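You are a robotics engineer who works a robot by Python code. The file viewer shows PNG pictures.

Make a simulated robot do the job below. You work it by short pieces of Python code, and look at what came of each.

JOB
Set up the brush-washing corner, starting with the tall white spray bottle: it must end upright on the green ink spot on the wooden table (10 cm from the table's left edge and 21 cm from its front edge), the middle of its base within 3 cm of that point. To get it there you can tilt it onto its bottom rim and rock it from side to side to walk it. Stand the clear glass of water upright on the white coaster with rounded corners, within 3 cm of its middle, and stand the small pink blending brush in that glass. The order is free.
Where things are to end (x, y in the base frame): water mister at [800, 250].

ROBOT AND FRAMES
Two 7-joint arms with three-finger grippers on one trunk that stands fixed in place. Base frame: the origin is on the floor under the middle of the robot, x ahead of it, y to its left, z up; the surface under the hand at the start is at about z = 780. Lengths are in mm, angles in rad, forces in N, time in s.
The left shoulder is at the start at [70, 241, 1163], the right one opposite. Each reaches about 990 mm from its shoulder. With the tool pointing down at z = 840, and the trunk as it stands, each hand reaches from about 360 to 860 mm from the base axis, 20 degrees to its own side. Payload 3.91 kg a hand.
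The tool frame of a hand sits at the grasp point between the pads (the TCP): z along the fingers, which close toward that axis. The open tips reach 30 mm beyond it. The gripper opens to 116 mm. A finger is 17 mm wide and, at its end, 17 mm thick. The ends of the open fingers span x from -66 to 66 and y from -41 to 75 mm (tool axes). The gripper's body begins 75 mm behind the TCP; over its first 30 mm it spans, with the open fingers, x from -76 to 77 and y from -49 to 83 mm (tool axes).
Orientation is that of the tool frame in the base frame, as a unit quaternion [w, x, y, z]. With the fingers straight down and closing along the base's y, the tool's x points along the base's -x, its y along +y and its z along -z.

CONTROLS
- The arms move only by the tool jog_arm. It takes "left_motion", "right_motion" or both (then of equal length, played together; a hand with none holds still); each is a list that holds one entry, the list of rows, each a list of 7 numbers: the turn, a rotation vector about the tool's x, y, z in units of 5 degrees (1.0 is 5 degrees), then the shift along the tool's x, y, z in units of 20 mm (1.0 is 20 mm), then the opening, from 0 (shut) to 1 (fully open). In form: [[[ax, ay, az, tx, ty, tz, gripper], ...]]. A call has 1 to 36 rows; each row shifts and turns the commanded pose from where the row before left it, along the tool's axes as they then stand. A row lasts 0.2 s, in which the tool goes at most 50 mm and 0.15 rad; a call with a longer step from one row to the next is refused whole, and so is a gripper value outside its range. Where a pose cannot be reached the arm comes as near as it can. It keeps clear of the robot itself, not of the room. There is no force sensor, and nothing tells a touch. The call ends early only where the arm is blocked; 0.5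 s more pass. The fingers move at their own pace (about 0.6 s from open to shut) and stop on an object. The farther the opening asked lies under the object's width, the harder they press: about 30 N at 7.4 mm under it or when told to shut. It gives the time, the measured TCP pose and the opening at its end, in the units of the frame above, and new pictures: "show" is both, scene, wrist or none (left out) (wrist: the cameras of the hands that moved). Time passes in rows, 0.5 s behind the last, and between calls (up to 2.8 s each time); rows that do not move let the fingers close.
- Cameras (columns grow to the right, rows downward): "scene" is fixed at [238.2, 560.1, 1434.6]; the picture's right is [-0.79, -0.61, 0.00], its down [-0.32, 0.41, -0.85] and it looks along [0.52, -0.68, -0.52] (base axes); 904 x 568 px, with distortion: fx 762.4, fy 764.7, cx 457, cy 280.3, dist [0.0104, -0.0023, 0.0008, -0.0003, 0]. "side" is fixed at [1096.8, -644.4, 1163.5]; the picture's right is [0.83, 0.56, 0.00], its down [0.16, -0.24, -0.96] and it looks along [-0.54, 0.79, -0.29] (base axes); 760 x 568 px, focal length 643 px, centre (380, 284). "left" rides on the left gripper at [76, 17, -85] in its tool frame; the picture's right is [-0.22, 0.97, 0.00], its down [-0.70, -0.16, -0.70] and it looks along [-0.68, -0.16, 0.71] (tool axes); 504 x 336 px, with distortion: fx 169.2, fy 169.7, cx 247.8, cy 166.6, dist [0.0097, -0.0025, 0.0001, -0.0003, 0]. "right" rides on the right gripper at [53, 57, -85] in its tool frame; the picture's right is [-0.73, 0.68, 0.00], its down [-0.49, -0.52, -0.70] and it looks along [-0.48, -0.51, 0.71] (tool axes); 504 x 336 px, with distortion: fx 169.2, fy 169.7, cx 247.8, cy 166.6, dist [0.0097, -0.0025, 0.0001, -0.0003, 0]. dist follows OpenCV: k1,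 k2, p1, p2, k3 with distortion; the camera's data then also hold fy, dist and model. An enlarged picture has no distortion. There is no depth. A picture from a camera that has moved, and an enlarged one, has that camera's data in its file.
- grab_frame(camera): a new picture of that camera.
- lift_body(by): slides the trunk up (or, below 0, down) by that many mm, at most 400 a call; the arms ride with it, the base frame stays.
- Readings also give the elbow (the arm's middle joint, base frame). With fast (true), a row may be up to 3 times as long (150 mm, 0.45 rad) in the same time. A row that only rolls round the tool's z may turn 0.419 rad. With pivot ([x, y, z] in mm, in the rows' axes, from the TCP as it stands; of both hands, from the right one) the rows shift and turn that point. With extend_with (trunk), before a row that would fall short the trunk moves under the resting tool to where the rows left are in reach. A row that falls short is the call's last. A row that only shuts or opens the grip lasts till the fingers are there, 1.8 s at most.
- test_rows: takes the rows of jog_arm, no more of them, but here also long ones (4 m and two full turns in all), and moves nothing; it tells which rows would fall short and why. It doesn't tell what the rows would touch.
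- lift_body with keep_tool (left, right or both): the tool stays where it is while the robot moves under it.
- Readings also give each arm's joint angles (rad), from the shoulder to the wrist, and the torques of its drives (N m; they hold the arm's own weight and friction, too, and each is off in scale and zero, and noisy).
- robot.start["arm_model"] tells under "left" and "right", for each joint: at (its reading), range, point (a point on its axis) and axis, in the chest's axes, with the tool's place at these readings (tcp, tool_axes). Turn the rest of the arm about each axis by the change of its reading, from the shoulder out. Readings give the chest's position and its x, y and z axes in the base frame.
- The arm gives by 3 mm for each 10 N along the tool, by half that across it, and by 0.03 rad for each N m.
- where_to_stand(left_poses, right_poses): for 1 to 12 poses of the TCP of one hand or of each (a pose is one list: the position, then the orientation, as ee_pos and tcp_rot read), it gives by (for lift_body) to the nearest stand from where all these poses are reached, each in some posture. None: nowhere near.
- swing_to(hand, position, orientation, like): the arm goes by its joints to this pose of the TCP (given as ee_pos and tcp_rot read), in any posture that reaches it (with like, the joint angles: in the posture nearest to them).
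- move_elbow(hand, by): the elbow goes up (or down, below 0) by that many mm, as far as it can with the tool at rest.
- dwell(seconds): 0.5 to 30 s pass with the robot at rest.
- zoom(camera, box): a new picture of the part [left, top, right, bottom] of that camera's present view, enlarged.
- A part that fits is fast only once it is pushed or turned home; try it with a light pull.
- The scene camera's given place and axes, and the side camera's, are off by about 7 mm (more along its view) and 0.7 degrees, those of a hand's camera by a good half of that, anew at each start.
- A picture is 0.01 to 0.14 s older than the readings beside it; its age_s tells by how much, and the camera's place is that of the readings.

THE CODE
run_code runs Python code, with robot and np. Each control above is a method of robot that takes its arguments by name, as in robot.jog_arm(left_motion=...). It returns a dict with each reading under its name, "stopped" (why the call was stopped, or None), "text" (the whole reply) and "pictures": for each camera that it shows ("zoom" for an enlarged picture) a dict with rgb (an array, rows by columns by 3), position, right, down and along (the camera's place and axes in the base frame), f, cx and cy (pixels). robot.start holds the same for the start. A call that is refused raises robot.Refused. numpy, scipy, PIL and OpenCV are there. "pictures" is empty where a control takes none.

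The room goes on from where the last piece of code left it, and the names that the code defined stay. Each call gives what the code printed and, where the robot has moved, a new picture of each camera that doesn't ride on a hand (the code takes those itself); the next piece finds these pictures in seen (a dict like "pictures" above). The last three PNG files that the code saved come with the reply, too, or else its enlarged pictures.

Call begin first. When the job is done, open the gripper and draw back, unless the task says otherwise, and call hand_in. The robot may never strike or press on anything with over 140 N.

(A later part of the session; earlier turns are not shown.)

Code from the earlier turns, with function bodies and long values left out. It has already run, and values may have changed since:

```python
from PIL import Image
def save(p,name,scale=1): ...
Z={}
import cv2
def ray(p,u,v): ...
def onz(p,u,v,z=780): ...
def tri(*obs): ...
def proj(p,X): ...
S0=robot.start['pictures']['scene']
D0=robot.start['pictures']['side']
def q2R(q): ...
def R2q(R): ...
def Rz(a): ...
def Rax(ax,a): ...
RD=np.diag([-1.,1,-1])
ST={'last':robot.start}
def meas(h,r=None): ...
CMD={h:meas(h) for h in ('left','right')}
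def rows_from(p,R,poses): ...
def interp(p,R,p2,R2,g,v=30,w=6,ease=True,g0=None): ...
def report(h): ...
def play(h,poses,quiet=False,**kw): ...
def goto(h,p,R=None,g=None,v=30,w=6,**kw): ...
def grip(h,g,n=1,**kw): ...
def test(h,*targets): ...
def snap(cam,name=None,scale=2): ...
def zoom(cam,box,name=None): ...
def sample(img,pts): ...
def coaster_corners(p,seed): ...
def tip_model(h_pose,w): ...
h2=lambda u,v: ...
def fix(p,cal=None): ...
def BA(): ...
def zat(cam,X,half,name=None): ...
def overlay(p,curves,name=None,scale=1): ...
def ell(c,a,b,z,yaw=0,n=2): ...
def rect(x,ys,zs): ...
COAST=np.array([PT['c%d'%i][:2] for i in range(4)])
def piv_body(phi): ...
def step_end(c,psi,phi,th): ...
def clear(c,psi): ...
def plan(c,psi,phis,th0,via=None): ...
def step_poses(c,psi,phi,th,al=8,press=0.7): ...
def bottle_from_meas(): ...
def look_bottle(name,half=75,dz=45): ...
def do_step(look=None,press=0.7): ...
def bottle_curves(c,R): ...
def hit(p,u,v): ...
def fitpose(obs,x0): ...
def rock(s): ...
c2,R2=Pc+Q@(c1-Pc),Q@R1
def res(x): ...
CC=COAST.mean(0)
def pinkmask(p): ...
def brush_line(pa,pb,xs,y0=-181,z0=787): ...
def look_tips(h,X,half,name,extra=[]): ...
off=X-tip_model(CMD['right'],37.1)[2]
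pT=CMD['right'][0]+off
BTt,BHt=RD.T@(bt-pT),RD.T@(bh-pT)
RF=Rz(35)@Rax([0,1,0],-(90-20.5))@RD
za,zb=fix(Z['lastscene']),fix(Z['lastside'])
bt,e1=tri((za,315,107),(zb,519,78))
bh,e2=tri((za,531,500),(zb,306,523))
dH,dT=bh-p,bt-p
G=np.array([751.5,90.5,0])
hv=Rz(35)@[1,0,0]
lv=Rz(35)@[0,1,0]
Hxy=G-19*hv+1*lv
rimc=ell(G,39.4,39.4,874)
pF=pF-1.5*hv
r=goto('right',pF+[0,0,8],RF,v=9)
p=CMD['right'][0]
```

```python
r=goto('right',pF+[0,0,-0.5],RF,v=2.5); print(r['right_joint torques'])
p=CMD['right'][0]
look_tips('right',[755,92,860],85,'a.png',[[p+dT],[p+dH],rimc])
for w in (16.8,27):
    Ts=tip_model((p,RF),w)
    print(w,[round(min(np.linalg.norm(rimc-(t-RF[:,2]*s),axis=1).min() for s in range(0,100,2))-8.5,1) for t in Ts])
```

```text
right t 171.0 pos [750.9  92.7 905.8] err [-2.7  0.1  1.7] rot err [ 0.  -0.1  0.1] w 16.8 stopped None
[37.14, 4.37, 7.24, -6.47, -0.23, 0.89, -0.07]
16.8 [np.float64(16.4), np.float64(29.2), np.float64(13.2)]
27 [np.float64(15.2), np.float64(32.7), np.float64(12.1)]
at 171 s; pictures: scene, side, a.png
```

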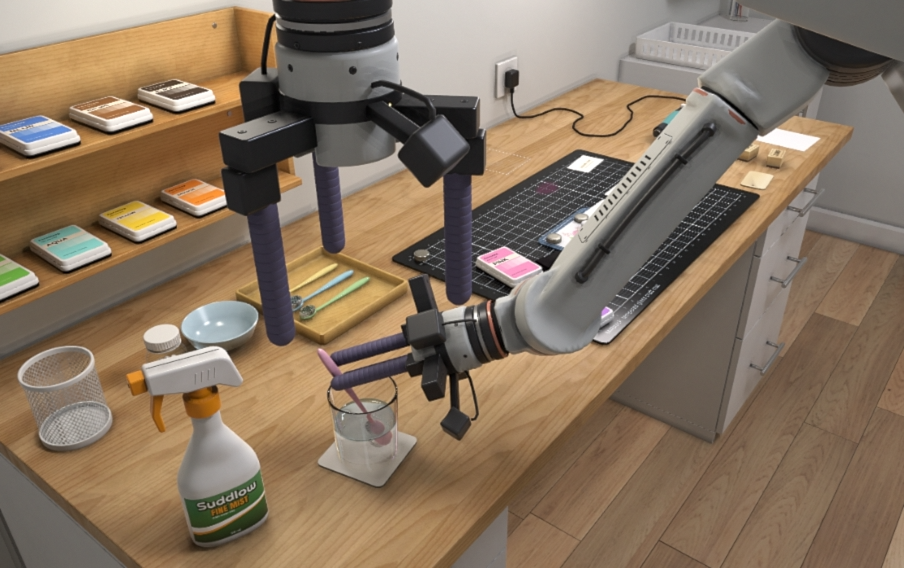

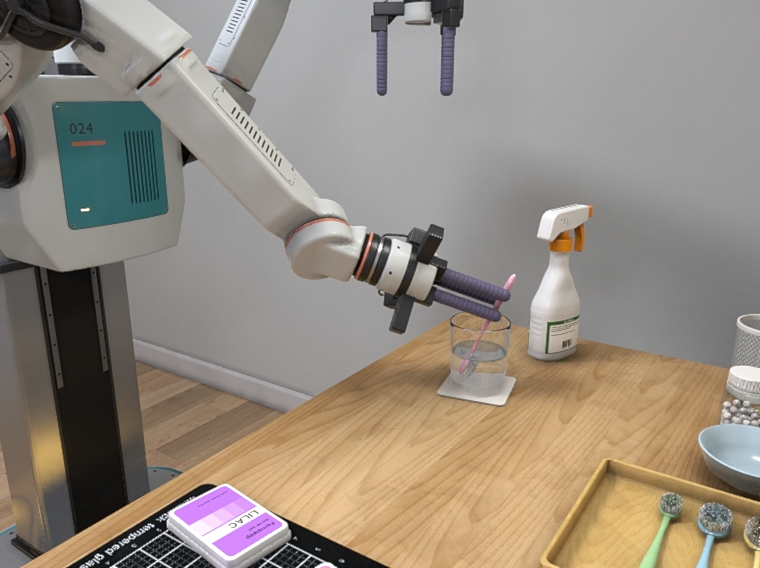

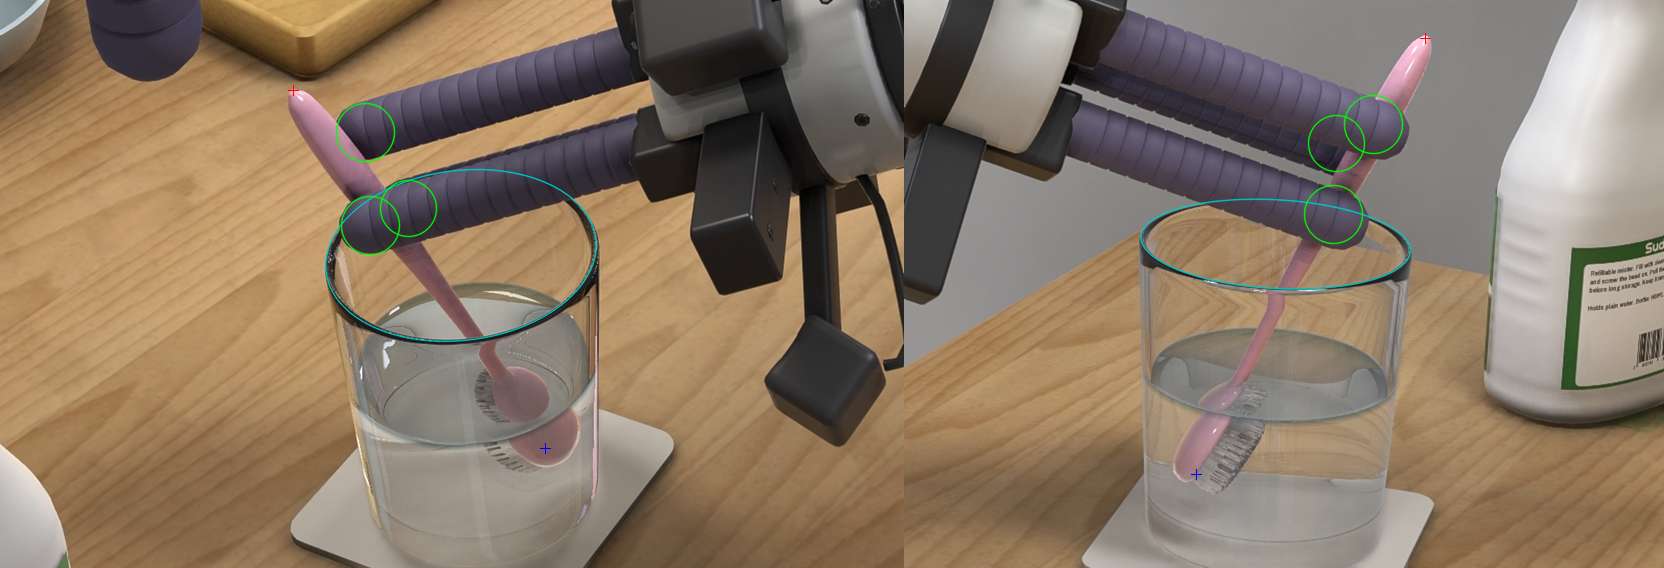

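```python
p=CMD['right'][0]-[0,0,1]
play('right',[(p,RF,g) for g in (0.09,0.09,0.125,0.16,0.16,0.195,0.195,0.24,0.24,0.24,0.24)])
look_tips('right',[760,95,860],85,'a.png',[rimc])
snap('right','b.png');
```

```text
right t 173.9 pos [751.6  93.  905.6] err [-2.   0.4  2.5] rot err [ 0.1 -0.   0.2] w 28.4 stopped None
at 174 s; pictures: scene, side, a.png, b.png
```

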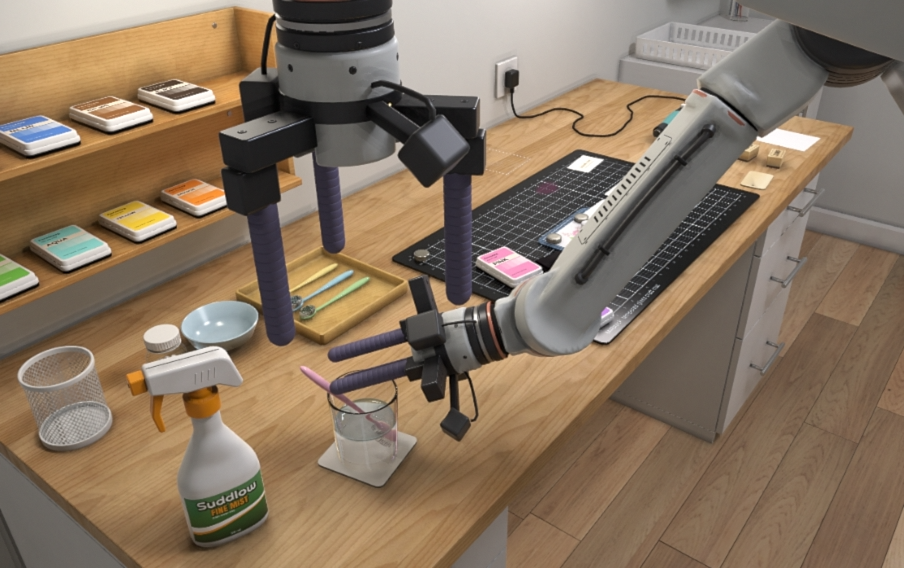

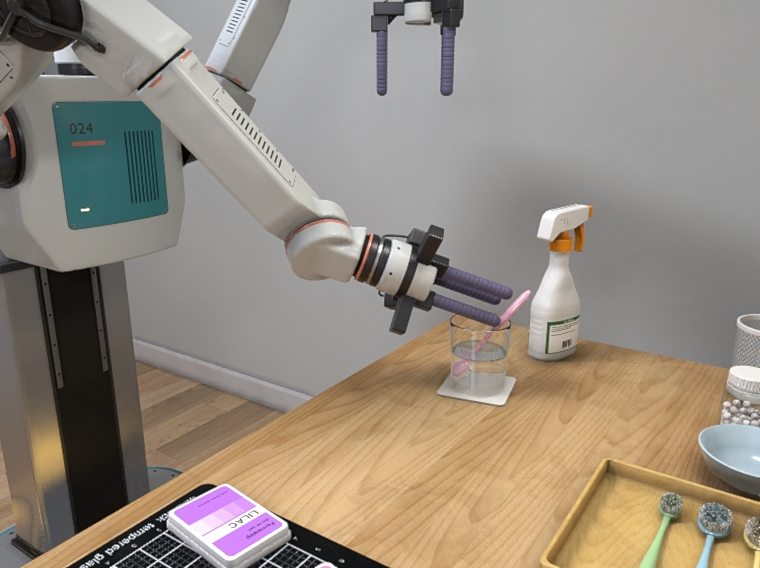

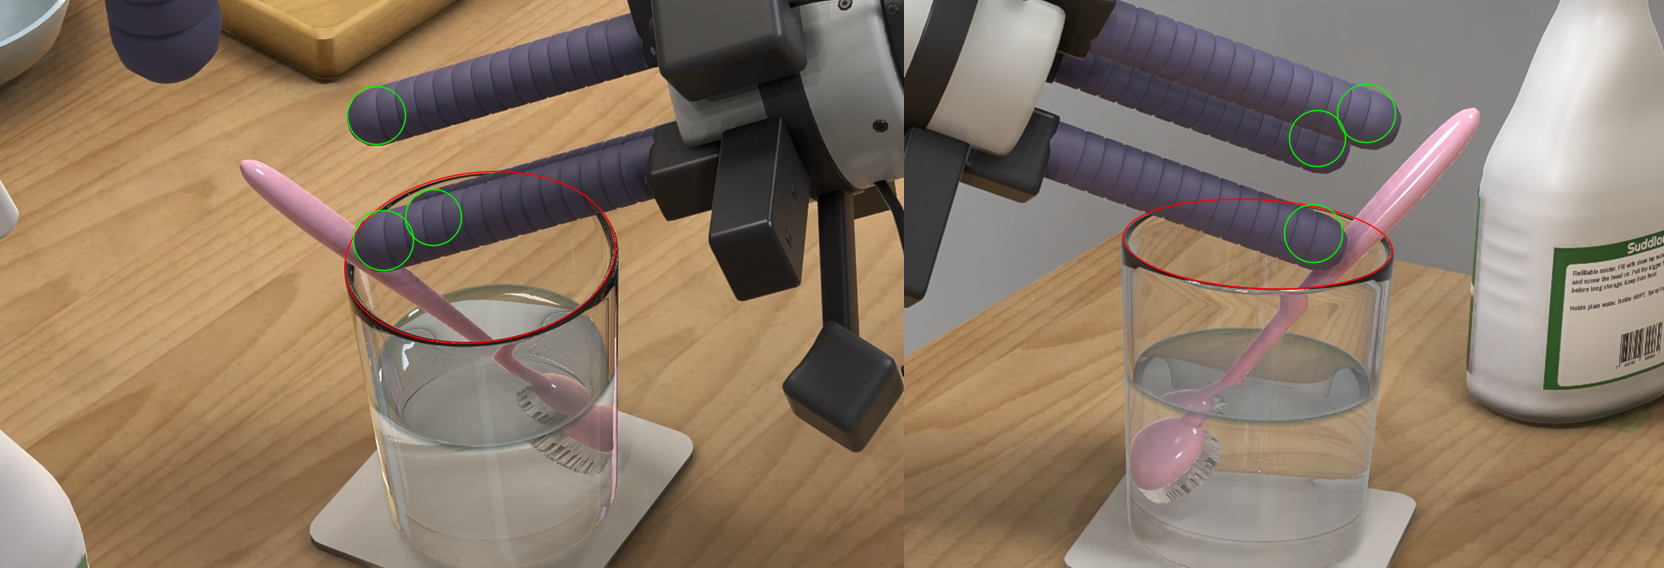

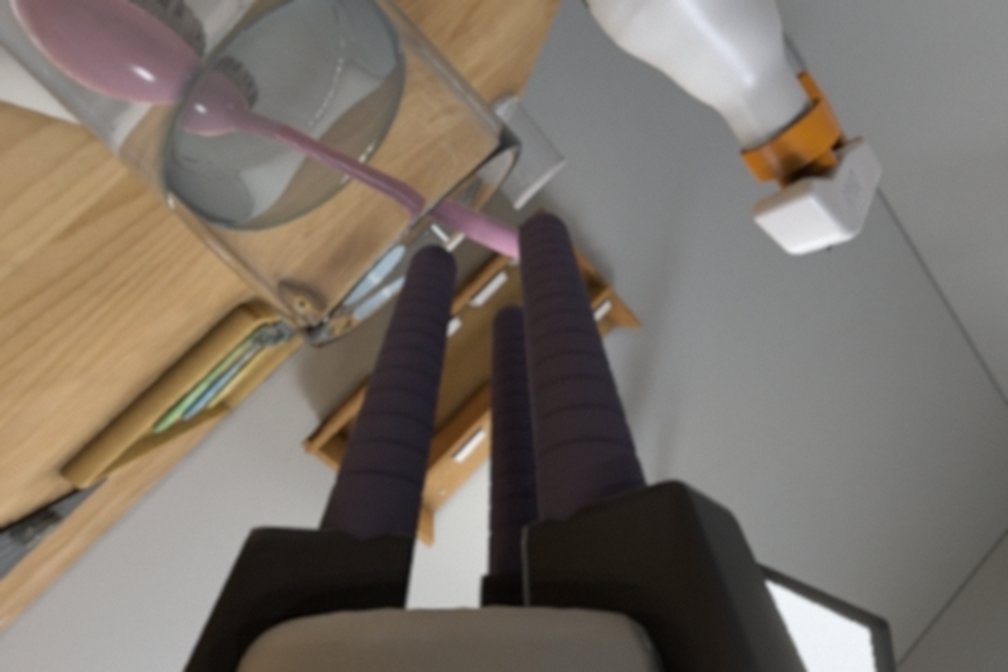

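```python
p=CMD['right'][0]
goto('right',p-RF[:,2]*30+[0,0,18],RF,v=7)
goto('right',p-RF[:,2]*100+[0,0,70],RF,v=20)
goto('right',[620,-240,1100],RD,g=1.0,v=28,w=5)
r=robot.lift_body(by=70); ST['last']=r
for h in('left','right'): CMD[h]=meas(h)
Z['n1']=zat('scene',[765,100,850],90);Z['n2']=zat('side',[765,100,850],90)
r=robot.dwell(seconds=8); ST['last']=r
Z['n3']=zat('scene',[765,100,850],90);Z['n4']=zat('side',[765,100,850],90)
for k in ('n1','n2','n3','n4'):
    m=pinkmask(Z[k]); ys,xs=np.nonzero(m); print(k,xs[ys<ys.min()+3].mean(),ys.min())
cur2=[rimc,ell(G,35.4,35.4,782.5),np.c_[np.r_[COAST,COAST[:1]],[782]*5]]
Image.fromarray(np.hstack([overlay(Z['n3'],cur2)[:568],overlay(Z['n4'],cur2)])).save('a.png')
a=zat('scene',[796,262,890],135);b=zat('side',[796,262,890],135)
cur=bottle_curves(c2+[0,0,.6],R2)
Image.fromarray(np.hstack([overlay(a,cur)[:568],overlay(b,cur)])).save('b.png')
print(r['text'])
```

```text
right t 176.0 pos [730.1  76.6 934.1] err [-0.4  0.2  2.5] rot err [ 0.1 -0.   0.2] w 28.4 stopped None
right t 178.0 pos [ 675.8   38.9 1008.8] err [-1.   0.1  0.7] rot err [ 0.1 -0.   0.2] w 28.4 stopped None
right t 183.1 pos [ 617.2 -240.7 1100.3] err [-2.8 -0.7  0.3] rot err [-0.1 -0.1  0.2] w 115.9 stopped None
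n1 281.609756097561 139
n2 535.6774193548387 89
n3 281.609756097561 139
n4 535.7 89
t: 192.5
left_ee_pos: [561.4, 260.4, 1257.5]
left_tcp_rot: [0.0, 0.0, 1.0, -0.001]
left_gripper_width: 116.1
left_joint angles: [2.894, 0.414, 0.379, 1.571, 0.086, -1.791, 0.906]
left_joint torques: [17.97, -3.89, 6.01, -7.99, 0.15, -0.41, -0.42]
left_elbow: [182.2, 378.4, 1488.3]
right_ee_pos: [617.5, -240.3, 1170.6]
right_tcp_rot: [0.001, -0.002, 1.0, -0.001]
right_gripper_width: 115.9
right_joint angles: [2.772, -0.033, -0.031, 1.539, 0.463, -1.454, 0.382]
right_joint torques: [30.1, 0.68, -0.48, -9.89, 0.0, -0.15, -0.1]
right_elbow: [231.7, -228.9, 1496.3]
trunk travel left (down, up): [-700.0, 140.0]
chest position: [4.6, -0.1, 1162.4]
chest axes: [[1.0, 0.0, -0.0037], [0.0, 1.0, -0.0004], [0.0037, 0.0004, 1.0]]
at 193 s; pictures: scene, side, a.png, b.png
```

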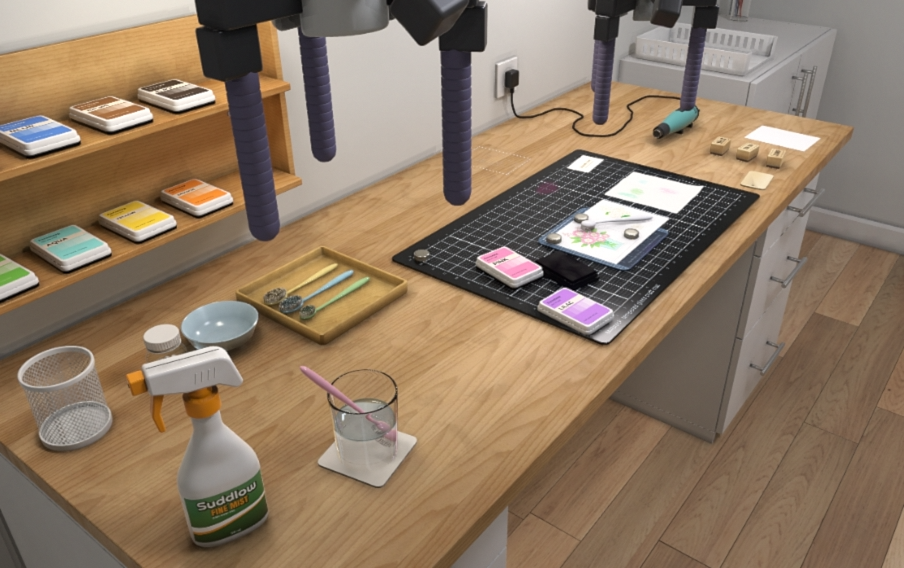

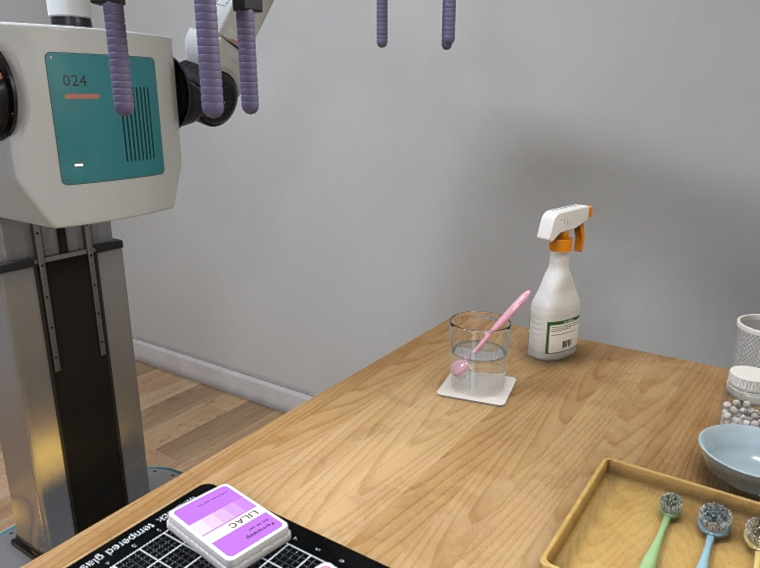

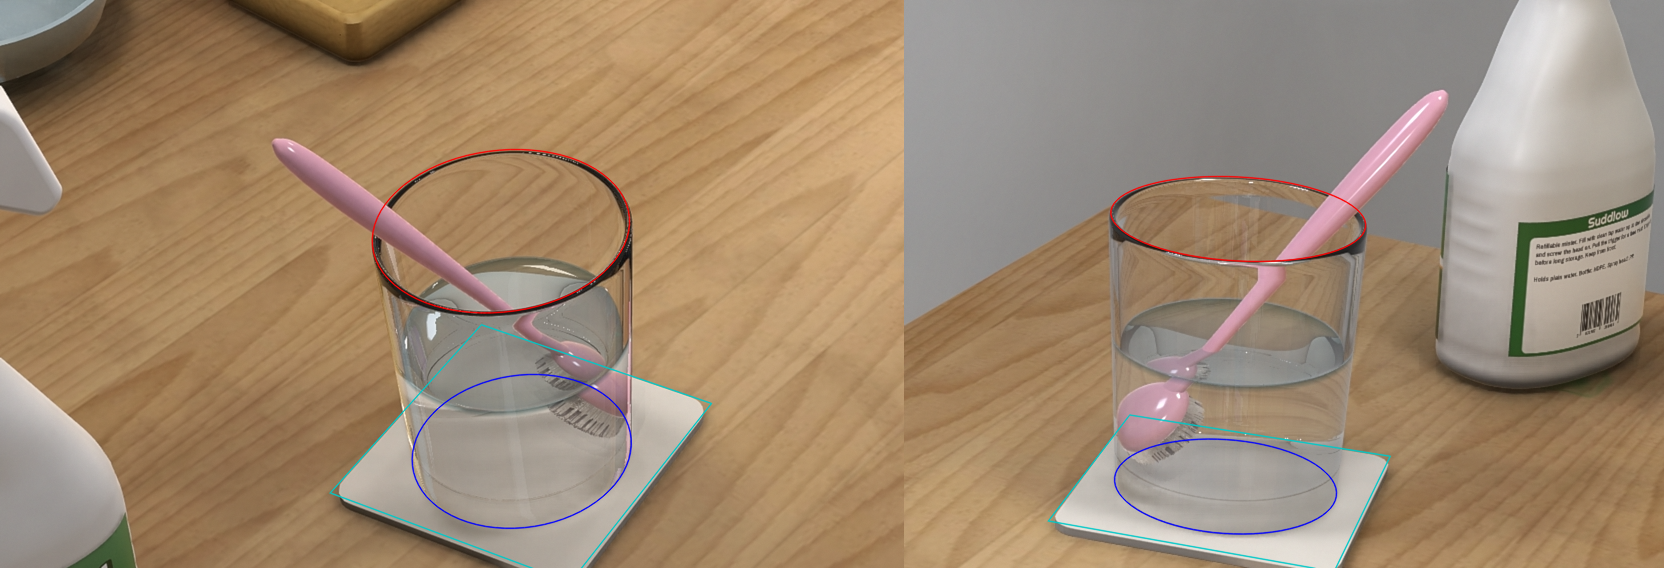

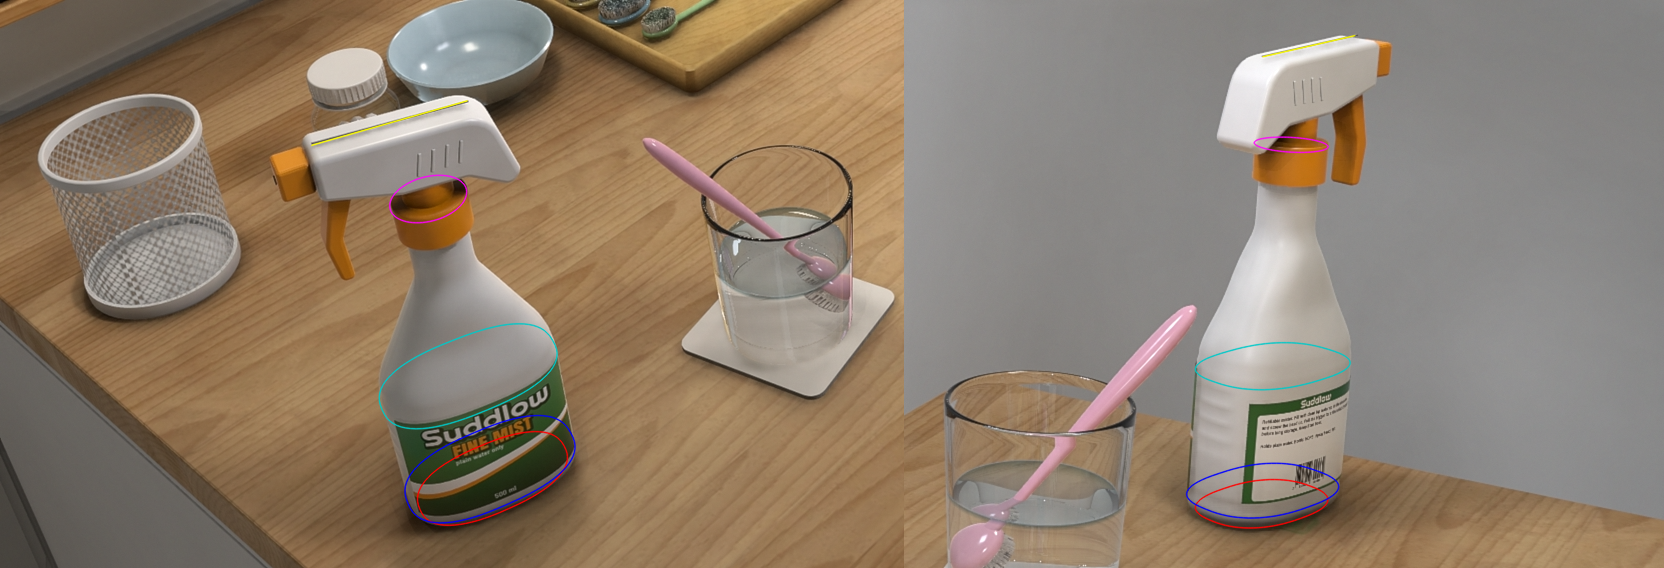

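```python
tip,e=tri((fix(Z['n3']),274,141),(fix(Z['n4']),541,91)); print('tip',tip,e)
def axis_plane(p,a,b):
    o,d1=ray(fix(p),*a);_,d2=ray(fix(p),*b); n=np.cross(d1,d2); return n/np.linalg.norm(n)
d=np.cross(axis_plane(Z['n3'],(274,141),(490,297)),axis_plane(Z['n4'],(541,91),(390,250))); d/=np.linalg.norm(d); d*=np.sign(d[2])
print('lean',np.degrees(np.arccos(d[2])),'head end',tip-148*d)
print('bottle off',np.linalg.norm(c2[:2]-[800,250]),'glass off',np.linalg.norm(G[:2]-CC))
s=snap('scene');dd=snap('side')
def df(a,b):
    a=cv2.GaussianBlur(np.asarray(a['rgb']).astype(np.float32),(0,0),1);b=cv2.GaussianBlur(np.asarray(b['rgb']).astype(np.float32),(0,0),1)
    b*=np.median(a,(0,1))/np.median(b,(0,1)); return np.clip(abs(a-b)*3,0,255).astype(np.uint8)
Image.fromarray(np.hstack([df(S0,s),df(D0,dd)])).save('a.png')
```

```text
tip [799.5 134.5 912.1] [0.3, 0.3]
lean 42.503110104391915 head end [725.5  67.3 802.9]
bottle off 11.556303121066549 glass off 1.4890847972842303
at 193 s; pictures: a.png
```

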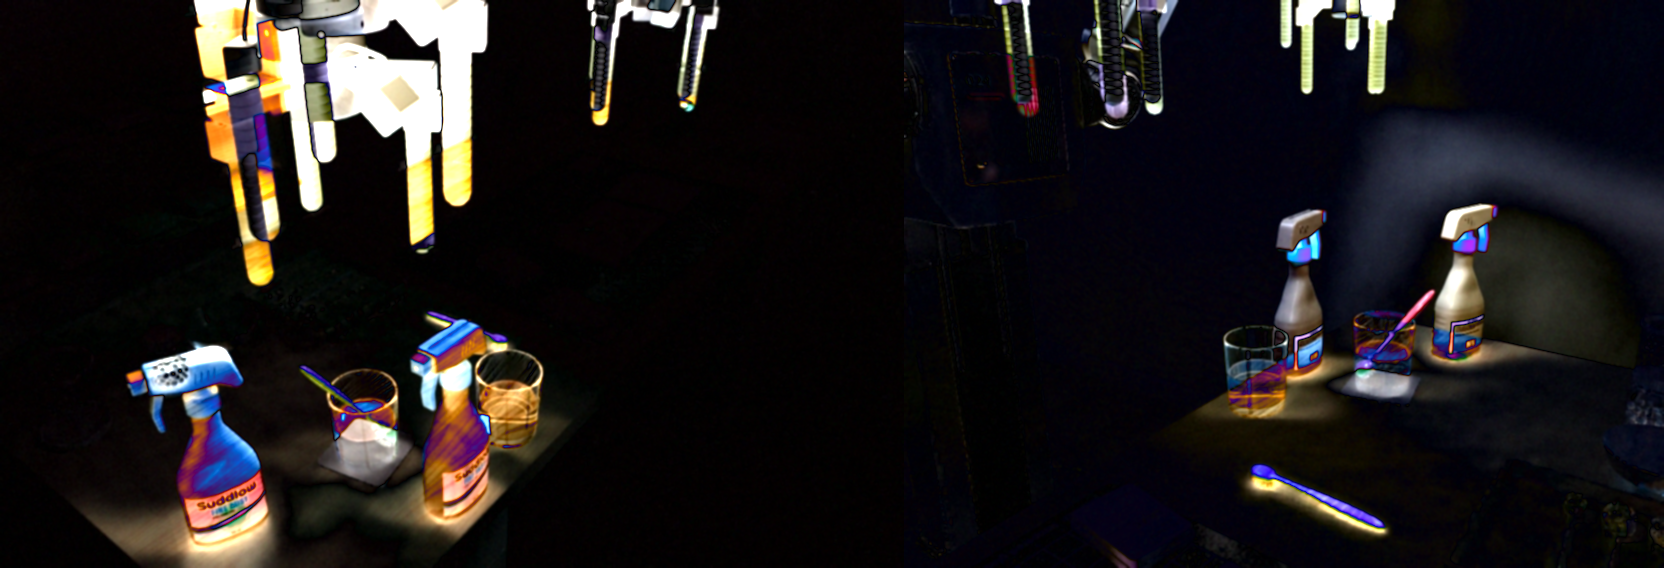

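Request:
hand_in()

```text
Handed in.
```

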